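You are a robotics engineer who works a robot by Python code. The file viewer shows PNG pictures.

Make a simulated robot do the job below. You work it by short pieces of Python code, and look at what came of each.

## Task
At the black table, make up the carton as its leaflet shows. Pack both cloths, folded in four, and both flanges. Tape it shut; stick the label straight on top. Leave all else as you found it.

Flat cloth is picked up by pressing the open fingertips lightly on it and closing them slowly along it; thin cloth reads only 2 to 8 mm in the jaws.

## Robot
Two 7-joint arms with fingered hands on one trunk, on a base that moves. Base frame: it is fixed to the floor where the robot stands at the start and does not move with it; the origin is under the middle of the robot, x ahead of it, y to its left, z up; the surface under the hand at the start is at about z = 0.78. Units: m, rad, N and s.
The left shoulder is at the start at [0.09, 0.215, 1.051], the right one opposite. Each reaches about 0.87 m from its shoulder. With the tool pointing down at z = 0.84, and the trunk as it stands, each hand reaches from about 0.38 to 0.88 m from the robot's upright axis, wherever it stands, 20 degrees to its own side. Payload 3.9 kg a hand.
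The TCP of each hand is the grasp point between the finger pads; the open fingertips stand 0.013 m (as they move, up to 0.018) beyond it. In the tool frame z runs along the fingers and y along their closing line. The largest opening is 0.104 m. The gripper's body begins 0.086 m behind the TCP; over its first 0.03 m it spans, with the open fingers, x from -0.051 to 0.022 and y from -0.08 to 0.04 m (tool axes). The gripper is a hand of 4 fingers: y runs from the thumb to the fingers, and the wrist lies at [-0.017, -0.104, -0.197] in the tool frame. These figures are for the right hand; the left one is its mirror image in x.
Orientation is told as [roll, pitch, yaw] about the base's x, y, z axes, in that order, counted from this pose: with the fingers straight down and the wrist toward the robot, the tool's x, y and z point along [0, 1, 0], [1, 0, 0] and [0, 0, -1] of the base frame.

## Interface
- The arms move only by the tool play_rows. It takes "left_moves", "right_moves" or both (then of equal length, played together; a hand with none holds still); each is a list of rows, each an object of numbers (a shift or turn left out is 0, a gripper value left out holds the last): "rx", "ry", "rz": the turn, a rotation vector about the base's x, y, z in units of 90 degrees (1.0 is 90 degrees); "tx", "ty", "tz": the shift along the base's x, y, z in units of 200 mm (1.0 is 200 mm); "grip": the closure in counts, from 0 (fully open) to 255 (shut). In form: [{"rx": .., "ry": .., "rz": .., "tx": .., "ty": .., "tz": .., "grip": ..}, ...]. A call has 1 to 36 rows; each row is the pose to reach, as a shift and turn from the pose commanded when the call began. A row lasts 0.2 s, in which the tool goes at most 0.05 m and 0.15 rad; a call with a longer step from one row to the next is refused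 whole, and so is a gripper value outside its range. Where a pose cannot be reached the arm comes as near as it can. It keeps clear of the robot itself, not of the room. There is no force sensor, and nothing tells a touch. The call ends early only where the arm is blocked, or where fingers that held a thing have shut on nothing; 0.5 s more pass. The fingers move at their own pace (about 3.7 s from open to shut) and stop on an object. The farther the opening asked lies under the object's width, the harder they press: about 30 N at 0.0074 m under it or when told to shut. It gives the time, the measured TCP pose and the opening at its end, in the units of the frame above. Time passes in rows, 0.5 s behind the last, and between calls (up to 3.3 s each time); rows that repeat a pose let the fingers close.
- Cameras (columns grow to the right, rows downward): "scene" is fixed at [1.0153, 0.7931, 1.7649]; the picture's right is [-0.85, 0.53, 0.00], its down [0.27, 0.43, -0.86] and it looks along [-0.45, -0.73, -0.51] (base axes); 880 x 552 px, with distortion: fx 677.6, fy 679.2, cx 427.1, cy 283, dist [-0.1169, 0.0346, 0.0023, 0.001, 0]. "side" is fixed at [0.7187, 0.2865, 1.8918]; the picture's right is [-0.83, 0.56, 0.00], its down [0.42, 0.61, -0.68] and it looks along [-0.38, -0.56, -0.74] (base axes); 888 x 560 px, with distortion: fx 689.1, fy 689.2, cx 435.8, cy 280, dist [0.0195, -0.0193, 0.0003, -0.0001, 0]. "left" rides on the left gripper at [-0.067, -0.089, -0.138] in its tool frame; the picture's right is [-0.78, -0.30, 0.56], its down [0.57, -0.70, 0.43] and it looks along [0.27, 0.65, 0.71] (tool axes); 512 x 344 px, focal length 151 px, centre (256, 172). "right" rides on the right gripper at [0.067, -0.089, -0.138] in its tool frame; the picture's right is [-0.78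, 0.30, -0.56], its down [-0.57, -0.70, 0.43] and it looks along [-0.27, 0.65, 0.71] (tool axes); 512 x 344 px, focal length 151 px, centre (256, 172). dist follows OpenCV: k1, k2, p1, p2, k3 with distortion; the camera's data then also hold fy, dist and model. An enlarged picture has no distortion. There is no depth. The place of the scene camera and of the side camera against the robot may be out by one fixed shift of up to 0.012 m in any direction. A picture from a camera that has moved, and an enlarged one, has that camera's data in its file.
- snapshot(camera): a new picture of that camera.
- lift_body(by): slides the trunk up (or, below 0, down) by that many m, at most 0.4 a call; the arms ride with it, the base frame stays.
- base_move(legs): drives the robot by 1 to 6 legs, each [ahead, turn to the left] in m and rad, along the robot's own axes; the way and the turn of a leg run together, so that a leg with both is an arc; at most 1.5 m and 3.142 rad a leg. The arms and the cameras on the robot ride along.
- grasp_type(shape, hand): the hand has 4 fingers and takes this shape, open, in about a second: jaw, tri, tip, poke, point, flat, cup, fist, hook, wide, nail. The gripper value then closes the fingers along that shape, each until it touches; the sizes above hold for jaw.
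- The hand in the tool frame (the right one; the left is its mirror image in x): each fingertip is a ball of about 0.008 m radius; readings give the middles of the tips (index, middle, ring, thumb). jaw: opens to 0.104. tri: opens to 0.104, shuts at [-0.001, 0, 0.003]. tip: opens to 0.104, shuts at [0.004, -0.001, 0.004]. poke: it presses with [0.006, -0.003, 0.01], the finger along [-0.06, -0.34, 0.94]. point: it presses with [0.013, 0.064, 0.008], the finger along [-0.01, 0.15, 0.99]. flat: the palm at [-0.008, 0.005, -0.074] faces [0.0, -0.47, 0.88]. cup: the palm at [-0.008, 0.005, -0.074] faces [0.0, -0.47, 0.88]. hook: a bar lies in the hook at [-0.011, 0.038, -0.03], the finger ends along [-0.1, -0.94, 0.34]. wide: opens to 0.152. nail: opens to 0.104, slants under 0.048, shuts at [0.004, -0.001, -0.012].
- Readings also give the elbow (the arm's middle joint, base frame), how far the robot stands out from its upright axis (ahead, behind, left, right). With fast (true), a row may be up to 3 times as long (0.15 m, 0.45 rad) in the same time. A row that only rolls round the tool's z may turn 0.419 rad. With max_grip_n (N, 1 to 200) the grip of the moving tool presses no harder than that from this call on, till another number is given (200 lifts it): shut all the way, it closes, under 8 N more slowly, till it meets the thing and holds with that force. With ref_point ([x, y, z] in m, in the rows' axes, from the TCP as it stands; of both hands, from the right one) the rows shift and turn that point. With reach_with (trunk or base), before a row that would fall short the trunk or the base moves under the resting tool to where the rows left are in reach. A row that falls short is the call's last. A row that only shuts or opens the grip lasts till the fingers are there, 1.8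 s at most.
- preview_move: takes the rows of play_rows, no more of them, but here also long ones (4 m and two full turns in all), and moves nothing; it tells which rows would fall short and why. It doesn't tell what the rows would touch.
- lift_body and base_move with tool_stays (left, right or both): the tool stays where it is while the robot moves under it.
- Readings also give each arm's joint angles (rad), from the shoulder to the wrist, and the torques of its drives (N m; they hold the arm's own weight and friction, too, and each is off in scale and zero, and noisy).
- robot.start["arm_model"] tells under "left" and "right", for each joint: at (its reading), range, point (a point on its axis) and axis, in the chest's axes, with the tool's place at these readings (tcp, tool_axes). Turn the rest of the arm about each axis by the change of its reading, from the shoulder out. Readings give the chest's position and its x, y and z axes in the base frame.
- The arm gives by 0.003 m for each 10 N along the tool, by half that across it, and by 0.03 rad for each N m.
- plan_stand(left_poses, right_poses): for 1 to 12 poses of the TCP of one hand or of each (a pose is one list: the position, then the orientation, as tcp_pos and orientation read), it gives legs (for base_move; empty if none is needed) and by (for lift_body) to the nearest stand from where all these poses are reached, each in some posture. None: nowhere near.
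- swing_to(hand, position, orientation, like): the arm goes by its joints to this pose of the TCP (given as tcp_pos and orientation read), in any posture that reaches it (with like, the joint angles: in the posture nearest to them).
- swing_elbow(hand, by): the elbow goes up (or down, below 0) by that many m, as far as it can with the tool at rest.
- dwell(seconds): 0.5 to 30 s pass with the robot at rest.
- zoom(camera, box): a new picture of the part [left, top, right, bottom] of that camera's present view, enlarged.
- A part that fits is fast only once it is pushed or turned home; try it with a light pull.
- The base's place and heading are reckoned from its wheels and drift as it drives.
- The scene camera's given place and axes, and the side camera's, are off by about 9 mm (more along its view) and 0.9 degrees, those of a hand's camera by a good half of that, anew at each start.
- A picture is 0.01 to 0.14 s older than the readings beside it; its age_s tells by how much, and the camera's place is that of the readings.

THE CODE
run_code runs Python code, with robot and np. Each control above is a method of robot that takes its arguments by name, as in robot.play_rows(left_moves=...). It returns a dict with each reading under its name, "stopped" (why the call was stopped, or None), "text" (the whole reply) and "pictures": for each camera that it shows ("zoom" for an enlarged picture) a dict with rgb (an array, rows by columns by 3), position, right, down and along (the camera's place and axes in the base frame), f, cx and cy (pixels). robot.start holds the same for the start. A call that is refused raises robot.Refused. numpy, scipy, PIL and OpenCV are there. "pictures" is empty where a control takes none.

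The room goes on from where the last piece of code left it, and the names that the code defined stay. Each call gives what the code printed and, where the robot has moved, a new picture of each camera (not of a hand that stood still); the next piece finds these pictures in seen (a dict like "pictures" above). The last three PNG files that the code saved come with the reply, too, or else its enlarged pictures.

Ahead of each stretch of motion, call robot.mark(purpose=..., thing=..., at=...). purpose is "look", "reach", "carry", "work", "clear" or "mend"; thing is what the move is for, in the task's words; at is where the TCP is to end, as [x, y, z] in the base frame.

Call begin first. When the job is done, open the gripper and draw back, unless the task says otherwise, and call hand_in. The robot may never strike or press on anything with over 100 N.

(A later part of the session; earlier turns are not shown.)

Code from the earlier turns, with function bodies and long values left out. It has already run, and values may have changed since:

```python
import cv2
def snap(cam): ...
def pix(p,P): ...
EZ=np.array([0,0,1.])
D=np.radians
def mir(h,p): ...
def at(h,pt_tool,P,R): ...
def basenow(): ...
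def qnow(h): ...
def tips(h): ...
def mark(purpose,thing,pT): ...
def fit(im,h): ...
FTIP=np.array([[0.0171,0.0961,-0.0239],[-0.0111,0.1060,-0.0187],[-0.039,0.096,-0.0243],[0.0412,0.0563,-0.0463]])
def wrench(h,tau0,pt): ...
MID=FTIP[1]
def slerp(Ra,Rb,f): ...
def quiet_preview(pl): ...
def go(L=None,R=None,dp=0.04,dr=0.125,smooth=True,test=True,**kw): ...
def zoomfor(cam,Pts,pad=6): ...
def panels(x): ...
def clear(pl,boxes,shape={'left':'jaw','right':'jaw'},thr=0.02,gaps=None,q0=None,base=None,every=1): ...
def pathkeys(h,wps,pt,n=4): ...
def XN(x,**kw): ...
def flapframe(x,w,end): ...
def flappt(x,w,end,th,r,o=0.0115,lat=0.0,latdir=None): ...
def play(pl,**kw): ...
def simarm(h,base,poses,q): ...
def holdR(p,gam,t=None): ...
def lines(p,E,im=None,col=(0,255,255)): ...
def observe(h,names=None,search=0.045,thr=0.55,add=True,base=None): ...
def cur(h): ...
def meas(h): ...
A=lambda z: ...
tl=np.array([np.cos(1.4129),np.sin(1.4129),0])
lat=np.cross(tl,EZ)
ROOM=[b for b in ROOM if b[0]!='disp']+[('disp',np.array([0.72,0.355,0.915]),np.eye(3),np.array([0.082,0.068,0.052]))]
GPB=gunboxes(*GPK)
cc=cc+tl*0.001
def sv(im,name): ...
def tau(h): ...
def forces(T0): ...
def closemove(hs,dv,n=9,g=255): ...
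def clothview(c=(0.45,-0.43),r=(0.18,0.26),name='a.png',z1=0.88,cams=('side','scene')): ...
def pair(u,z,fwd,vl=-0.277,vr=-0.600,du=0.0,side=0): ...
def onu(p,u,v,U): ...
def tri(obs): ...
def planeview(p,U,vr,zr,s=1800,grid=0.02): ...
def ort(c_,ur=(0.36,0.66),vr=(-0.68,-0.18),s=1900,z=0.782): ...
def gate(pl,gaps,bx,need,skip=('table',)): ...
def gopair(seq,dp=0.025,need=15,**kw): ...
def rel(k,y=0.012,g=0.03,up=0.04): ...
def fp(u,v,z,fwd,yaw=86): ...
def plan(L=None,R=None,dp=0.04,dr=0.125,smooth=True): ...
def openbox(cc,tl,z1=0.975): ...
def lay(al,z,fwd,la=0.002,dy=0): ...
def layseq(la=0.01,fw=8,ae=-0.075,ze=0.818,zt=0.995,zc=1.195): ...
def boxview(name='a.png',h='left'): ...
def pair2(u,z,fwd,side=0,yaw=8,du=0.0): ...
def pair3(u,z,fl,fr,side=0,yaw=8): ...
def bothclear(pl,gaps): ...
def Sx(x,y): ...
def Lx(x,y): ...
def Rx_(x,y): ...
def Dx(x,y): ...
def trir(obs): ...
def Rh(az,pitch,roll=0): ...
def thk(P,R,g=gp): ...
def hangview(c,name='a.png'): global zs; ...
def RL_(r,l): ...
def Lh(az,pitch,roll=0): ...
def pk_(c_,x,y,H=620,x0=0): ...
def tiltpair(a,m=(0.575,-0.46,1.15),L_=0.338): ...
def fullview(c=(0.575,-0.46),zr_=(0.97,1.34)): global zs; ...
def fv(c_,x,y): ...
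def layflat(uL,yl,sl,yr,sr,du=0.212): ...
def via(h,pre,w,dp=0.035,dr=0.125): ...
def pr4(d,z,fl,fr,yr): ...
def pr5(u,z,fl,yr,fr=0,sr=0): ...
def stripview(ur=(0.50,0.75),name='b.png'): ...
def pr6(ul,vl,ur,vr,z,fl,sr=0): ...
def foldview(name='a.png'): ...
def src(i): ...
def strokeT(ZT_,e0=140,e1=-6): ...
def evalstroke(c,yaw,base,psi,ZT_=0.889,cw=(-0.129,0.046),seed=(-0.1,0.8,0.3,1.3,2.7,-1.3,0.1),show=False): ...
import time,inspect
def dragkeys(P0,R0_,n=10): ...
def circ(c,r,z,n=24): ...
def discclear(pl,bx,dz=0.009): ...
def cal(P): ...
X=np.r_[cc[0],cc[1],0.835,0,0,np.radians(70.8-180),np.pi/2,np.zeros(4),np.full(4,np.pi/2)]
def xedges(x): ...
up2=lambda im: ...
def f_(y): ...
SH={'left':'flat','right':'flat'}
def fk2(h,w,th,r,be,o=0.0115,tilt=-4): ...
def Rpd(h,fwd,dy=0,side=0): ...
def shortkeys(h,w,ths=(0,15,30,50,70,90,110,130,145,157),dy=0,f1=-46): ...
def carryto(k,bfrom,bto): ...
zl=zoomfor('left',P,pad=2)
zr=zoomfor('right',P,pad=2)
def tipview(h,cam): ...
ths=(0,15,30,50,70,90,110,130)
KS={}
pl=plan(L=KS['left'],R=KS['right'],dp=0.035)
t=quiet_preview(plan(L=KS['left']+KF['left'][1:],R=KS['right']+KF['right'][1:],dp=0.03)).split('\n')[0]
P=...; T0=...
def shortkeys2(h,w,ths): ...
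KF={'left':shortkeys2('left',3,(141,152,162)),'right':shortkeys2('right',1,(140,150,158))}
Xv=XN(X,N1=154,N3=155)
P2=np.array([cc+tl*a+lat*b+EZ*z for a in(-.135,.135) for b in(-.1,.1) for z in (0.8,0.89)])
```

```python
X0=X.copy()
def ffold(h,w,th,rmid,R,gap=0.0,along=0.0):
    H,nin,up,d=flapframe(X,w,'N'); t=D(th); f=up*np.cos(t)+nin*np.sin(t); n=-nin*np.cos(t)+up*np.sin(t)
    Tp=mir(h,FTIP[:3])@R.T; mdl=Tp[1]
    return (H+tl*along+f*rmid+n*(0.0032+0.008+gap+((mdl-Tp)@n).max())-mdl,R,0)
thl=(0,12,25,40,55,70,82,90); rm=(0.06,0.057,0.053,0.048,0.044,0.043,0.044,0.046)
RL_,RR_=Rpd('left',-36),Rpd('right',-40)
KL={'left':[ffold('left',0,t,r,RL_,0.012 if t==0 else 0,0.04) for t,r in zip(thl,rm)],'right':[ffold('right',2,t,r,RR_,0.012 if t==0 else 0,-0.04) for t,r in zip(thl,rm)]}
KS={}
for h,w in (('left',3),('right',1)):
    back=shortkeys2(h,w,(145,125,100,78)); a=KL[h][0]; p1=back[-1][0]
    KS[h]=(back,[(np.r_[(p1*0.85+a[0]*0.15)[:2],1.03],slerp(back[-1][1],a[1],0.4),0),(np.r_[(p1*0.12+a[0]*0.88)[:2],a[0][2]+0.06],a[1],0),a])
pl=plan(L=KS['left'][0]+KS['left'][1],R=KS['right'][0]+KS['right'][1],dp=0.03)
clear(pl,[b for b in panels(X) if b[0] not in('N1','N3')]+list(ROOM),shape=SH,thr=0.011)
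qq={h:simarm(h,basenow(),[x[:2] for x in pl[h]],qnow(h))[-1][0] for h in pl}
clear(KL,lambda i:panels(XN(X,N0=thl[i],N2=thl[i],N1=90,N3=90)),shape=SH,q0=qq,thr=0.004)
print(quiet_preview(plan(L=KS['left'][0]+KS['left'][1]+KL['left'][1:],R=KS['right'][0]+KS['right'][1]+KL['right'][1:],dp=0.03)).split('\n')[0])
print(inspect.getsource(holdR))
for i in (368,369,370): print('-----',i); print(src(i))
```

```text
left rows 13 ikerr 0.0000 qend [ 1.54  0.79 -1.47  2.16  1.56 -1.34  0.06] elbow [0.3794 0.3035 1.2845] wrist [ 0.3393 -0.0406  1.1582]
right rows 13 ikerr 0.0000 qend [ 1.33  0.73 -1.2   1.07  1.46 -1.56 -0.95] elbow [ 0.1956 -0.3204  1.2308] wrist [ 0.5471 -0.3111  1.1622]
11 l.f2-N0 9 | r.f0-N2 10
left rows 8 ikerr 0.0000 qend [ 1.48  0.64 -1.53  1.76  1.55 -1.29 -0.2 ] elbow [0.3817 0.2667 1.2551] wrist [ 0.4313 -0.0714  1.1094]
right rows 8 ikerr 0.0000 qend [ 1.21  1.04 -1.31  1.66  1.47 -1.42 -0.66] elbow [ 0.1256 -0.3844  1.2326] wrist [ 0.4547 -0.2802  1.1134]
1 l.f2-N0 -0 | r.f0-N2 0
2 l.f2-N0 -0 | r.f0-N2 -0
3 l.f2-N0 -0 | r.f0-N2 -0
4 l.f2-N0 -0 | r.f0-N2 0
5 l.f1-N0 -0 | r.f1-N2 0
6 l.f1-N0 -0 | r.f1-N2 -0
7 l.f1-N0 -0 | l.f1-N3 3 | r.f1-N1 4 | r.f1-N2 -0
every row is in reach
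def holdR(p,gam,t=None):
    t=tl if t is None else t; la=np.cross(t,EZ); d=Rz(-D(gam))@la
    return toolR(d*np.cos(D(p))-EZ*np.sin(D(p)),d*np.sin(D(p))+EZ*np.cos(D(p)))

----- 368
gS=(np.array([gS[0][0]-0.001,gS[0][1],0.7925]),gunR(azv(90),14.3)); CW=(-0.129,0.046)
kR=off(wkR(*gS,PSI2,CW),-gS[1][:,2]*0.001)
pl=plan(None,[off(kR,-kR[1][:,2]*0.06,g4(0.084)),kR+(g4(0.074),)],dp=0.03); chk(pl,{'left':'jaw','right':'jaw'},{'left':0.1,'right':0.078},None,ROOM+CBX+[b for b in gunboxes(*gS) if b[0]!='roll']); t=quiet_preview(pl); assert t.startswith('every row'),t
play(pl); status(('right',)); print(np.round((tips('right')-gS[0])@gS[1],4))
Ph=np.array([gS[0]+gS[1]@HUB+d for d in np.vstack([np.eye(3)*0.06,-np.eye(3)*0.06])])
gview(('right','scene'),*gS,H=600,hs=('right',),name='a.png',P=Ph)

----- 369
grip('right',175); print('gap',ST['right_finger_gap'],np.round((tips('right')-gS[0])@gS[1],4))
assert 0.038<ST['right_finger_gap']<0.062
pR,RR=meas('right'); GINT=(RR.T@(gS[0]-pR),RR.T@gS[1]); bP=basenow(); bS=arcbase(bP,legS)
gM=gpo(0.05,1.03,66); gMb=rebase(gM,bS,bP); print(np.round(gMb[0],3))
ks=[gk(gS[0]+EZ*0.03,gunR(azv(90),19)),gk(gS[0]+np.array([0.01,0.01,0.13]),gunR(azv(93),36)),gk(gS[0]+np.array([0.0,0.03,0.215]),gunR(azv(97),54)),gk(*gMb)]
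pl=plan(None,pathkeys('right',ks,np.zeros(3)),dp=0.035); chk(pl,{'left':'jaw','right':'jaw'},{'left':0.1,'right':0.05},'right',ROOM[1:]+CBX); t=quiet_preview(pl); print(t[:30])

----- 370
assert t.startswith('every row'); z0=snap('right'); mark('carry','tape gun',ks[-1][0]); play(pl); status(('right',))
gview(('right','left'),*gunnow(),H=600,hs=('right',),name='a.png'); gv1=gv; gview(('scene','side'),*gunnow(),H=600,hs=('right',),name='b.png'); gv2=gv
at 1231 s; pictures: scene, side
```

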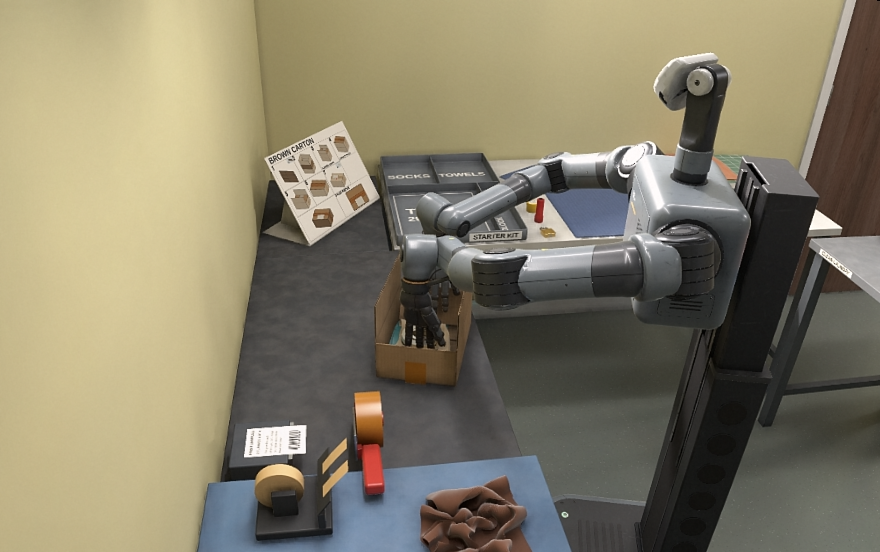

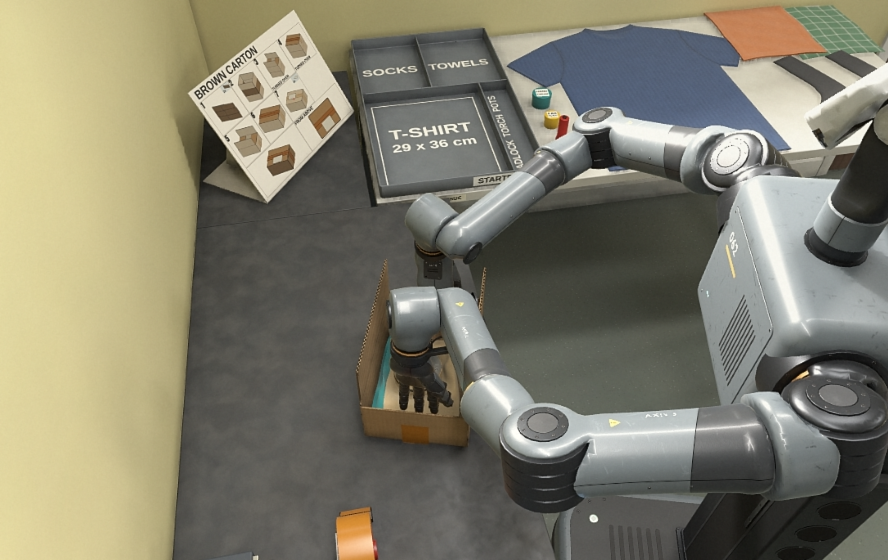

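```python
mark('clear','carton: short top flaps',KS['right'][0][-1][0])
go(L=KS['left'][0],R=KS['right'][0],dp=0.02); forces(T0)
Xv=XN(X,N1=87,N3=87)
P2=np.array([cc+tl*a+lat*b+EZ*z for a in(-.135,.135) for b in(-.1,.1) for z in (0.85,0.91)])
zz={c_:zoomfor(c_,P2,pad=2) for c_ in ('side','scene','left','right')}
EE=xedges(Xv)[6:10]+xedges(Xv)[18:22]
sv(np.hstack([fit(lines(zz[c_],EE),620) for c_ in ('side','scene')]),'a.png')
sv(np.hstack([up2(lines(zz[h],EE)) for h in SH]),'b.png')
```

```text
left F [0.3 0.4 1.6] err [0.6 0.6 0.5] z 0.9414 gap 0.0000
right F [-0.1 -0.5  1.6] err [-0.6 -0.   0.6] z 0.9415 gap 0.0000
at 1232 s; pictures: scene, right, left, side, a.png, b.png
```

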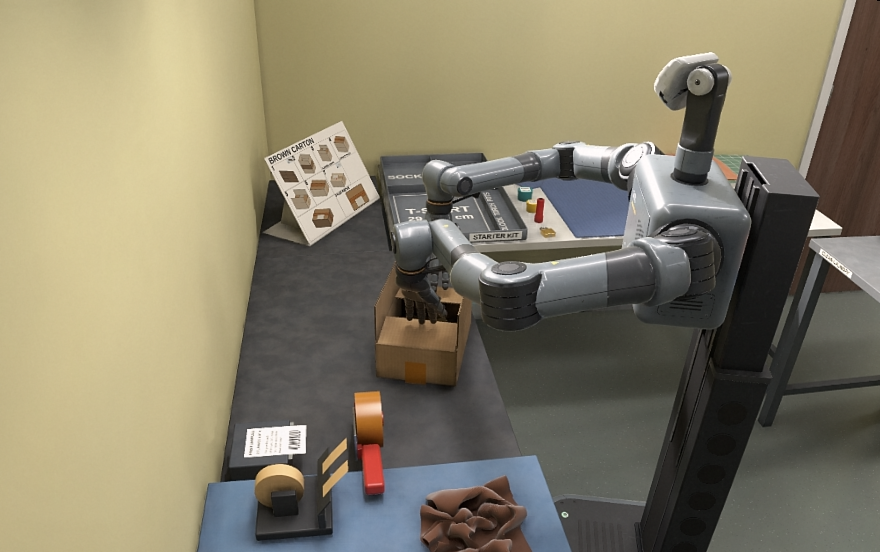

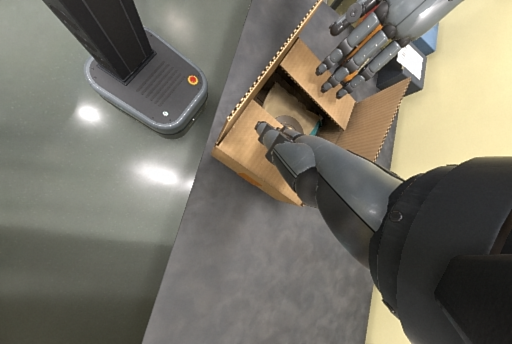

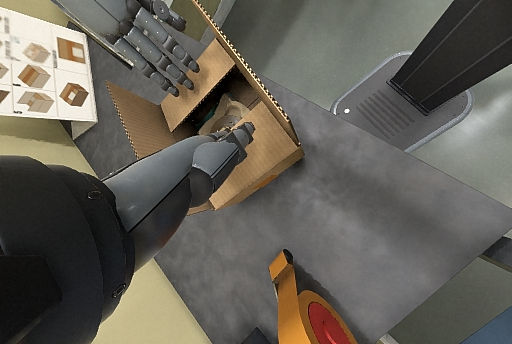

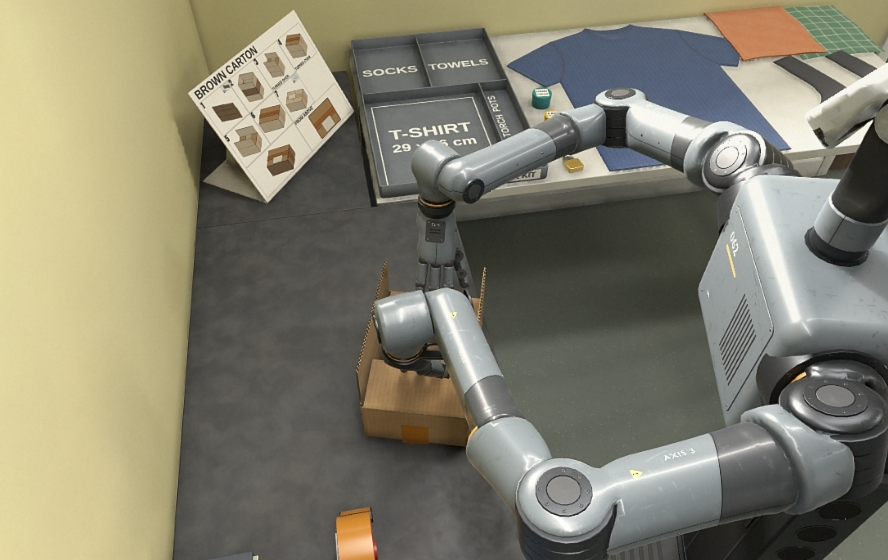

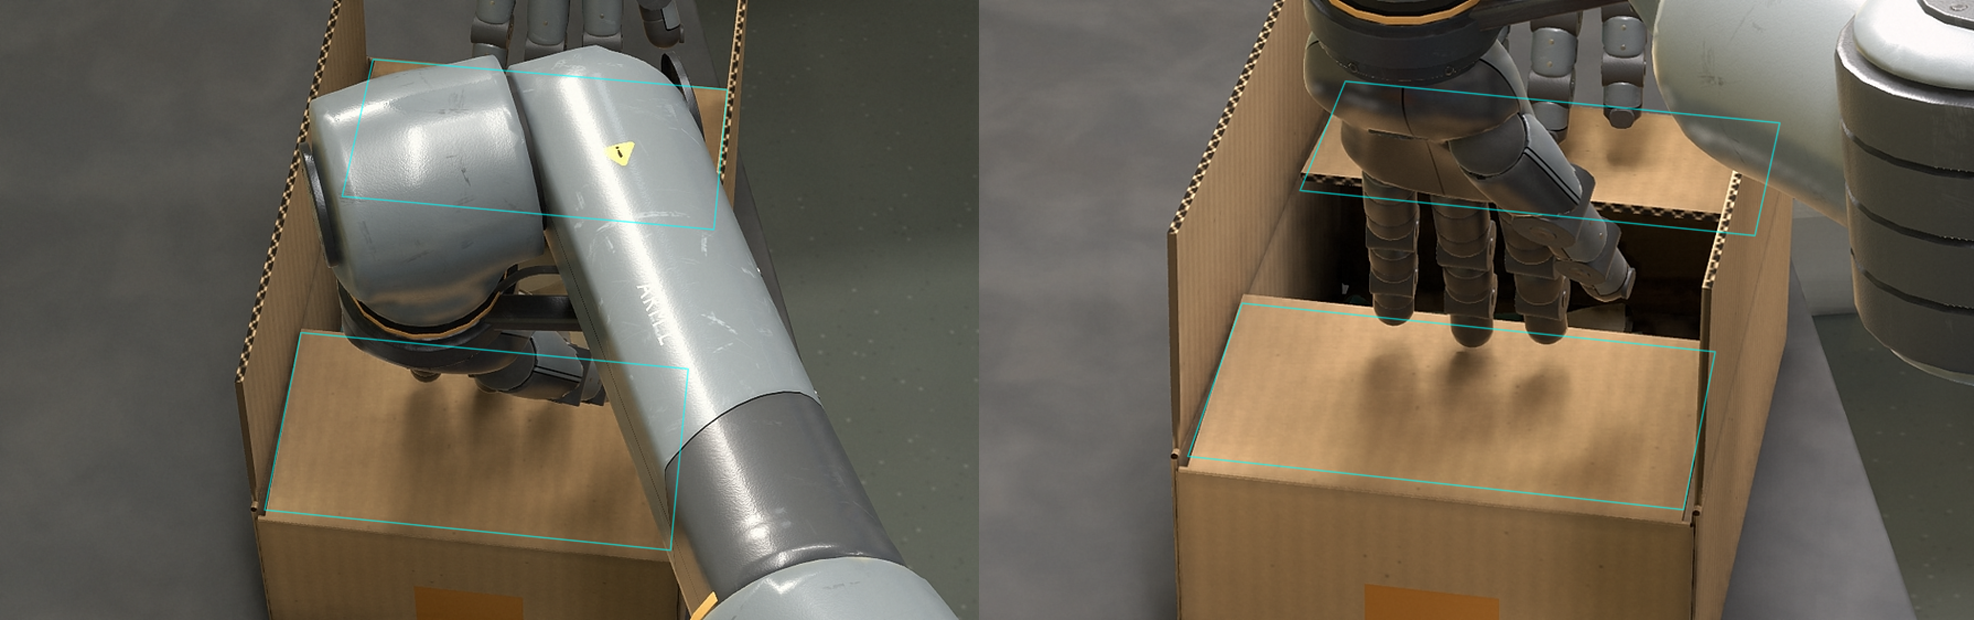

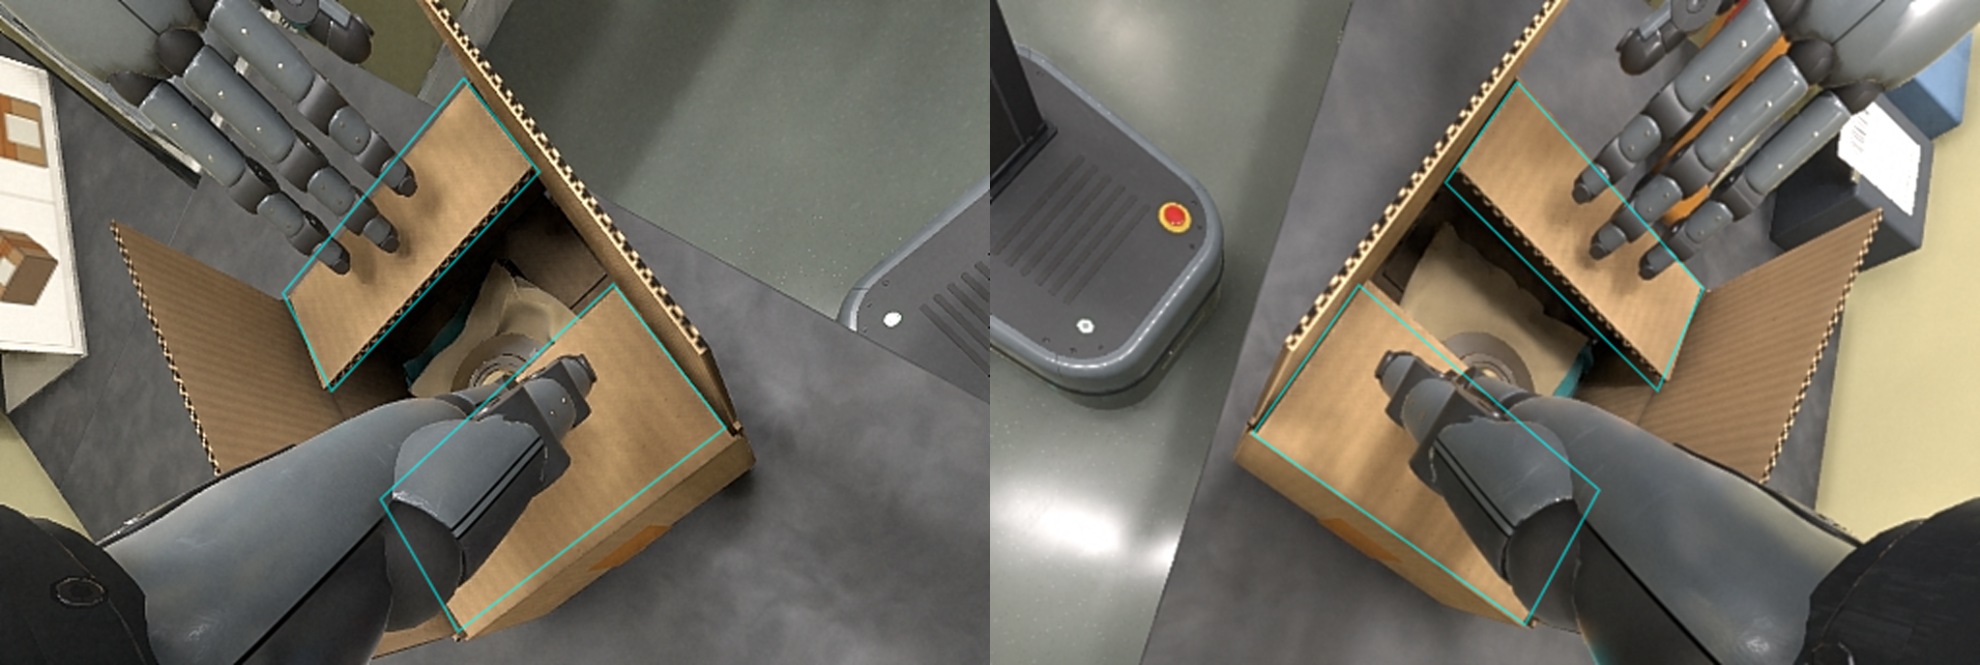

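```python
def shortkeys3(h,w,ths):
    out=[]
    for t in ths:
        R=Rpd(h,np.interp(t,(0,90,163,170),(-18,-30,-50,-54)))
        out.append(at(h,MID,flappt(X,w,'N',t,np.interp(t,(0,60,157),(0.068,0.066,0.063)),0.0115,lat=0.0,latdir=lat),R)+(0,))
    return out
KF={'left':shortkeys3('left',3,(100,125,145,160,169)),'right':shortkeys3('right',1,(100,125,145,159,168))}
clear(KF,[b for b in panels(X) if b[0] not in('N1','N3')],shape=SH,thr=0.012)
mark('work','carton: crease the short top flaps',KF['right'][-1][0])
go(L=KF['left'],R=KF['right'],dp=0.016); forces(T0)
Xv=XN(X,N1=160,N3=161); P3=np.array([cc+tl*a+lat*b+EZ*z for a in(-.135,.135) for b in(-.1,.1) for z in (0.8,0.89)])
sv(np.hstack([up2(lines(zoomfor(h,P3,pad=2),xedges(Xv)[6:9]+xedges(Xv)[18:21])) for h in SH]),'c.png')
mark('clear','carton: short top flaps',KS['right'][0][-1][0])
go(L=shortkeys3('left',3,(158,))+KS['left'][0],R=shortkeys3('right',1,(158,))+KS['right'][0],dp=0.018)
Xv=XN(X,N1=87,N3=87)
zz={c_:zoomfor(c_,P2,pad=2) for c_ in ('side','scene','left','right')}
sv(np.hstack([fit(lines(zz[c_],EE),620) for c_ in ('side','scene')]),'a.png')
sv(np.hstack([up2(lines(zz[h],EE)) for h in SH]),'b.png')
```

```text
left rows 5 ikerr 0.0000 qend [ 1.43  0.44 -1.62  1.42  1.43 -1.47 -0.31] elbow [0.3733 0.2174 1.2182] wrist [ 0.4739 -0.0851  1.0446]
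right rows 5 ikerr 0.0000 qend [ 0.89  1.02 -1.14  1.77  1.1  -1.6  -0.6 ] elbow [ 0.0891 -0.3921  1.1653] wrist [ 0.407  -0.2818  1.0451]
3 l.th-W3 12
4 l.th-W3 7 | r.th-W1 9
left F [2.  6.4 1.3] err [-0.3 -1.4  0.2] z 0.8965 gap 0.0000
right F [-2.  -3.3  4.3] err [0.9 2.6 1.1] z 0.8972 gap 0.0000
at 1235 s; pictures: scene, side, c.png, a.png, b.png
```

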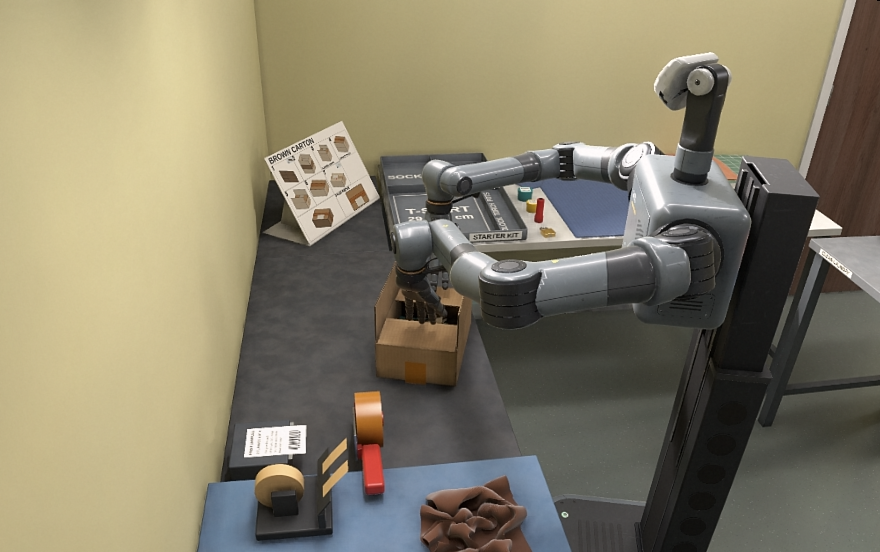

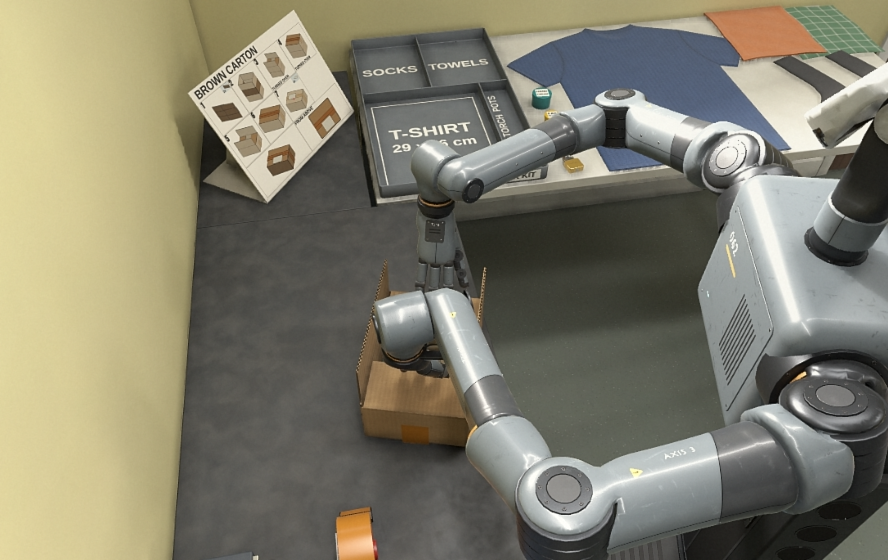

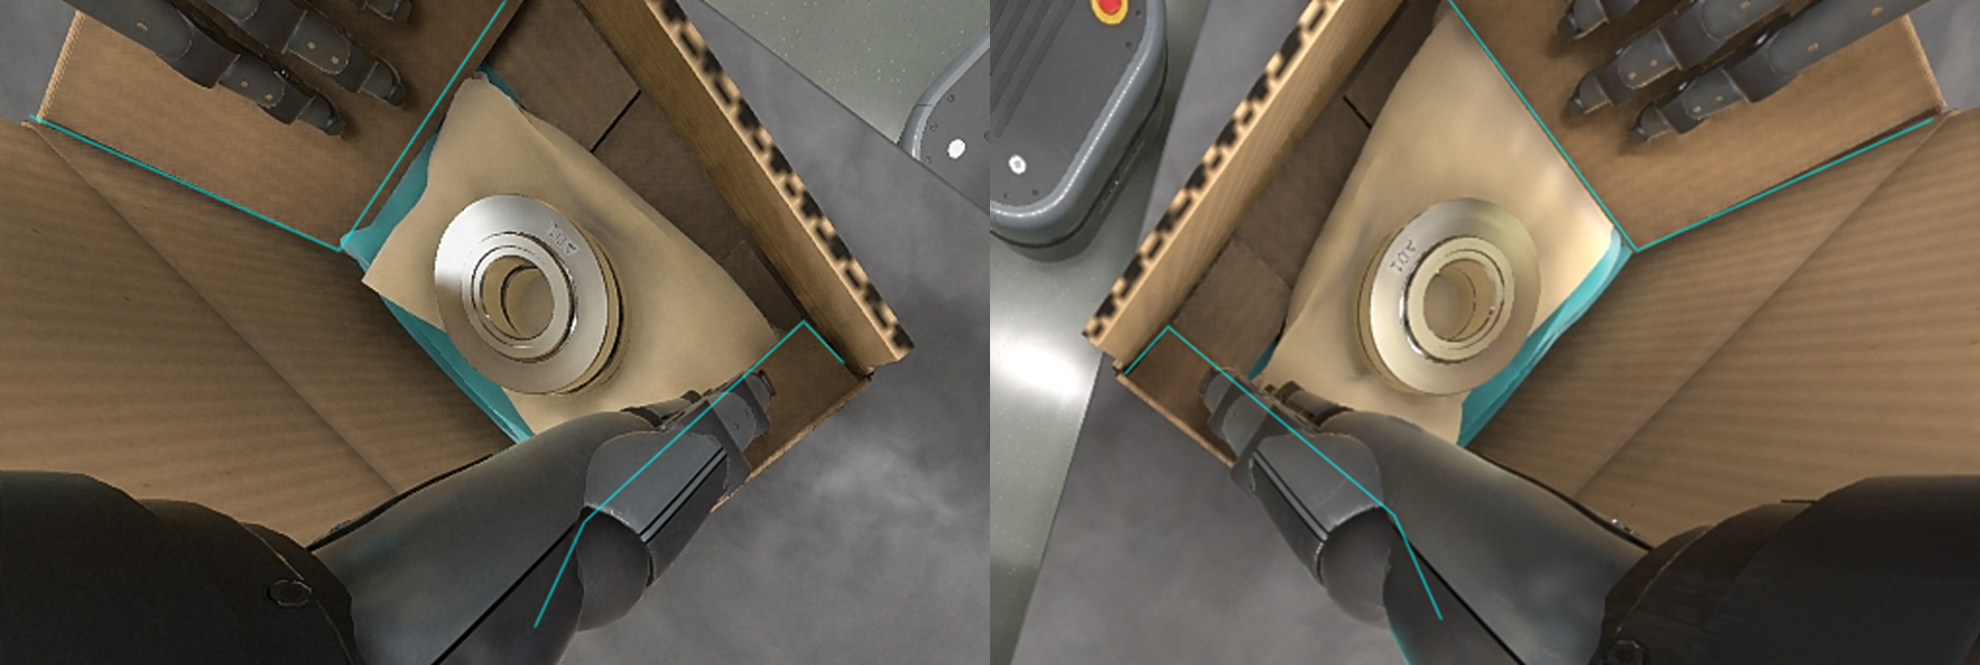

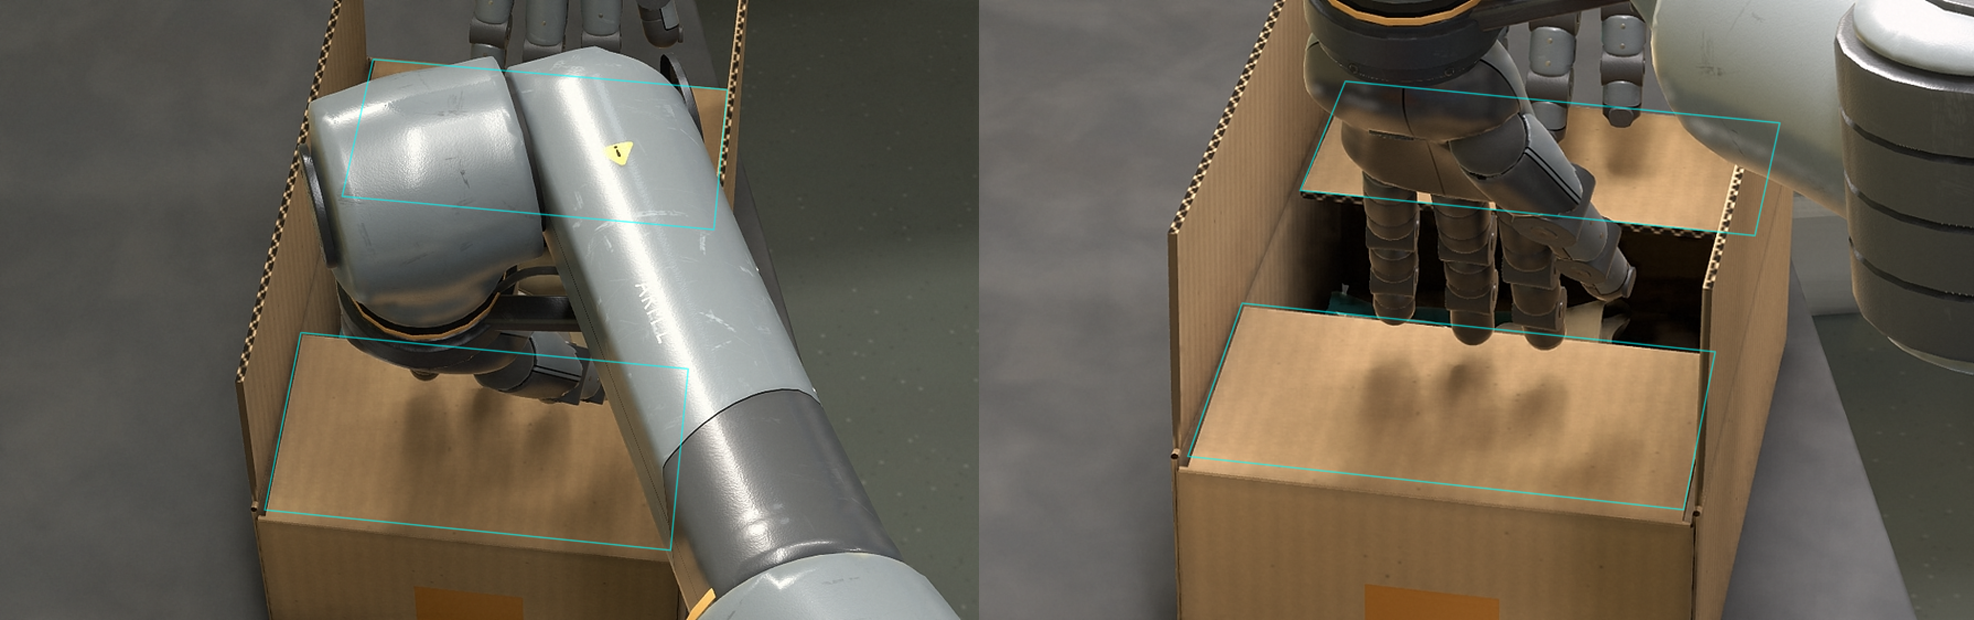

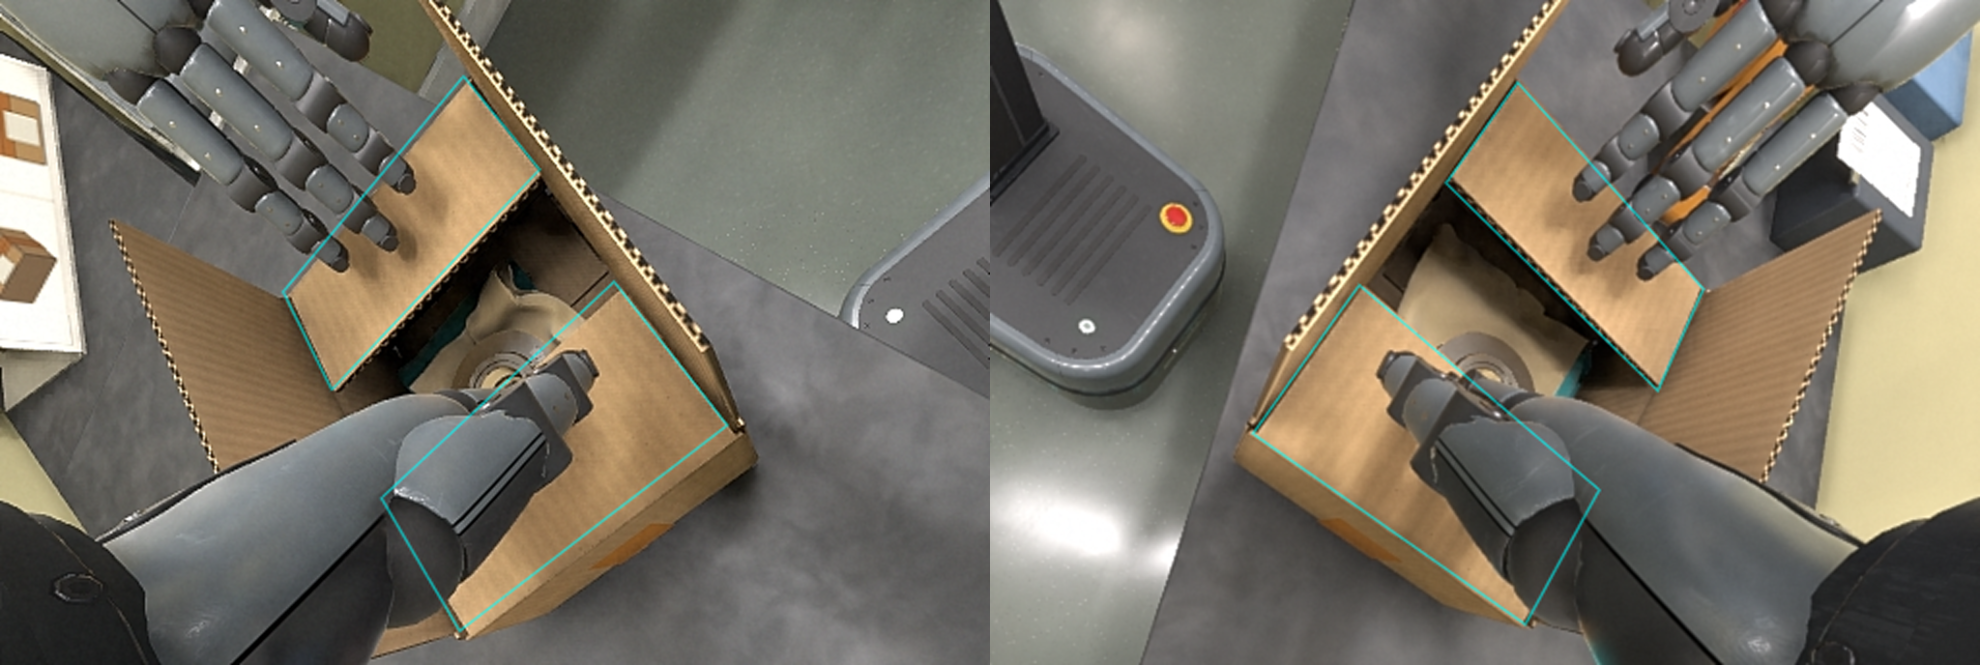

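```python
KS2={h:pathkeys(h,KS[h][1],np.zeros(3)) for h in SH}
pl=plan(L=KS2['left'],R=KS2['right'],dp=0.035)
clear(pl,panels(XN(X,N1=88,N3=88))+list(ROOM),shape=SH,thr=0.009)
t=quiet_preview(pl); assert t.startswith('every'),t
mark('reach','carton: long top flaps',KL['right'][0][0]); play(pl); T0={h:tau(h) for h in SH}
mark('work','carton: fold the long top flaps in',KL['right'][-1][0])
go(L=KL['left'][1:4],R=KL['right'][1:4],dp=0.013); forces(T0)
if max(np.linalg.norm(wrench(h,T0[h],meas(h)[0])) for h in SH)<9:
    go(L=KL['left'][4:6],R=KL['right'][4:6],dp=0.013); forces(T0); Xv=XN(X,N1=88,N3=88,N0=68,N2=68)
else: Xv=XN(X,N1=88,N3=88,N0=38,N2=38)
sv(np.hstack([fit(lines(zoomfor(c_,P,pad=2),xedges(Xv)),620) for c_ in ('side','scene')]),'a.png')
```

```text
left rows 9 ikerr 0.0000 qend [ 1.53  0.79 -1.47  2.16  1.56 -1.34  0.06] elbow [0.3798 0.3035 1.2843] wrist [ 0.3393 -0.0406  1.1582]
right rows 9 ikerr 0.0000 qend [ 1.31  0.73 -1.16  1.07  1.43 -1.58 -0.95] elbow [ 0.1955 -0.321   1.2259] wrist [ 0.5471 -0.3111  1.1622]
left F [ 5.7 -2.9 -0.1] err [-2.5  0.8  0.4] z 0.9865 gap 0.0000
right F [-6.4  3.2 -2.9] err [ 0.2 -0.9  2.3] z 0.9954 gap 0.0000
left F [ 1.9 -1.1  0.6] err [-0.8 -0.5  1.6] z 0.9595 gap 0.0000
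right F [-4.8  1.1 -4.4] err [-0.1 -0.6  3. ] z 0.9676 gap 0.0959
at 1240 s; pictures: scene, right, left, side, a.png
```

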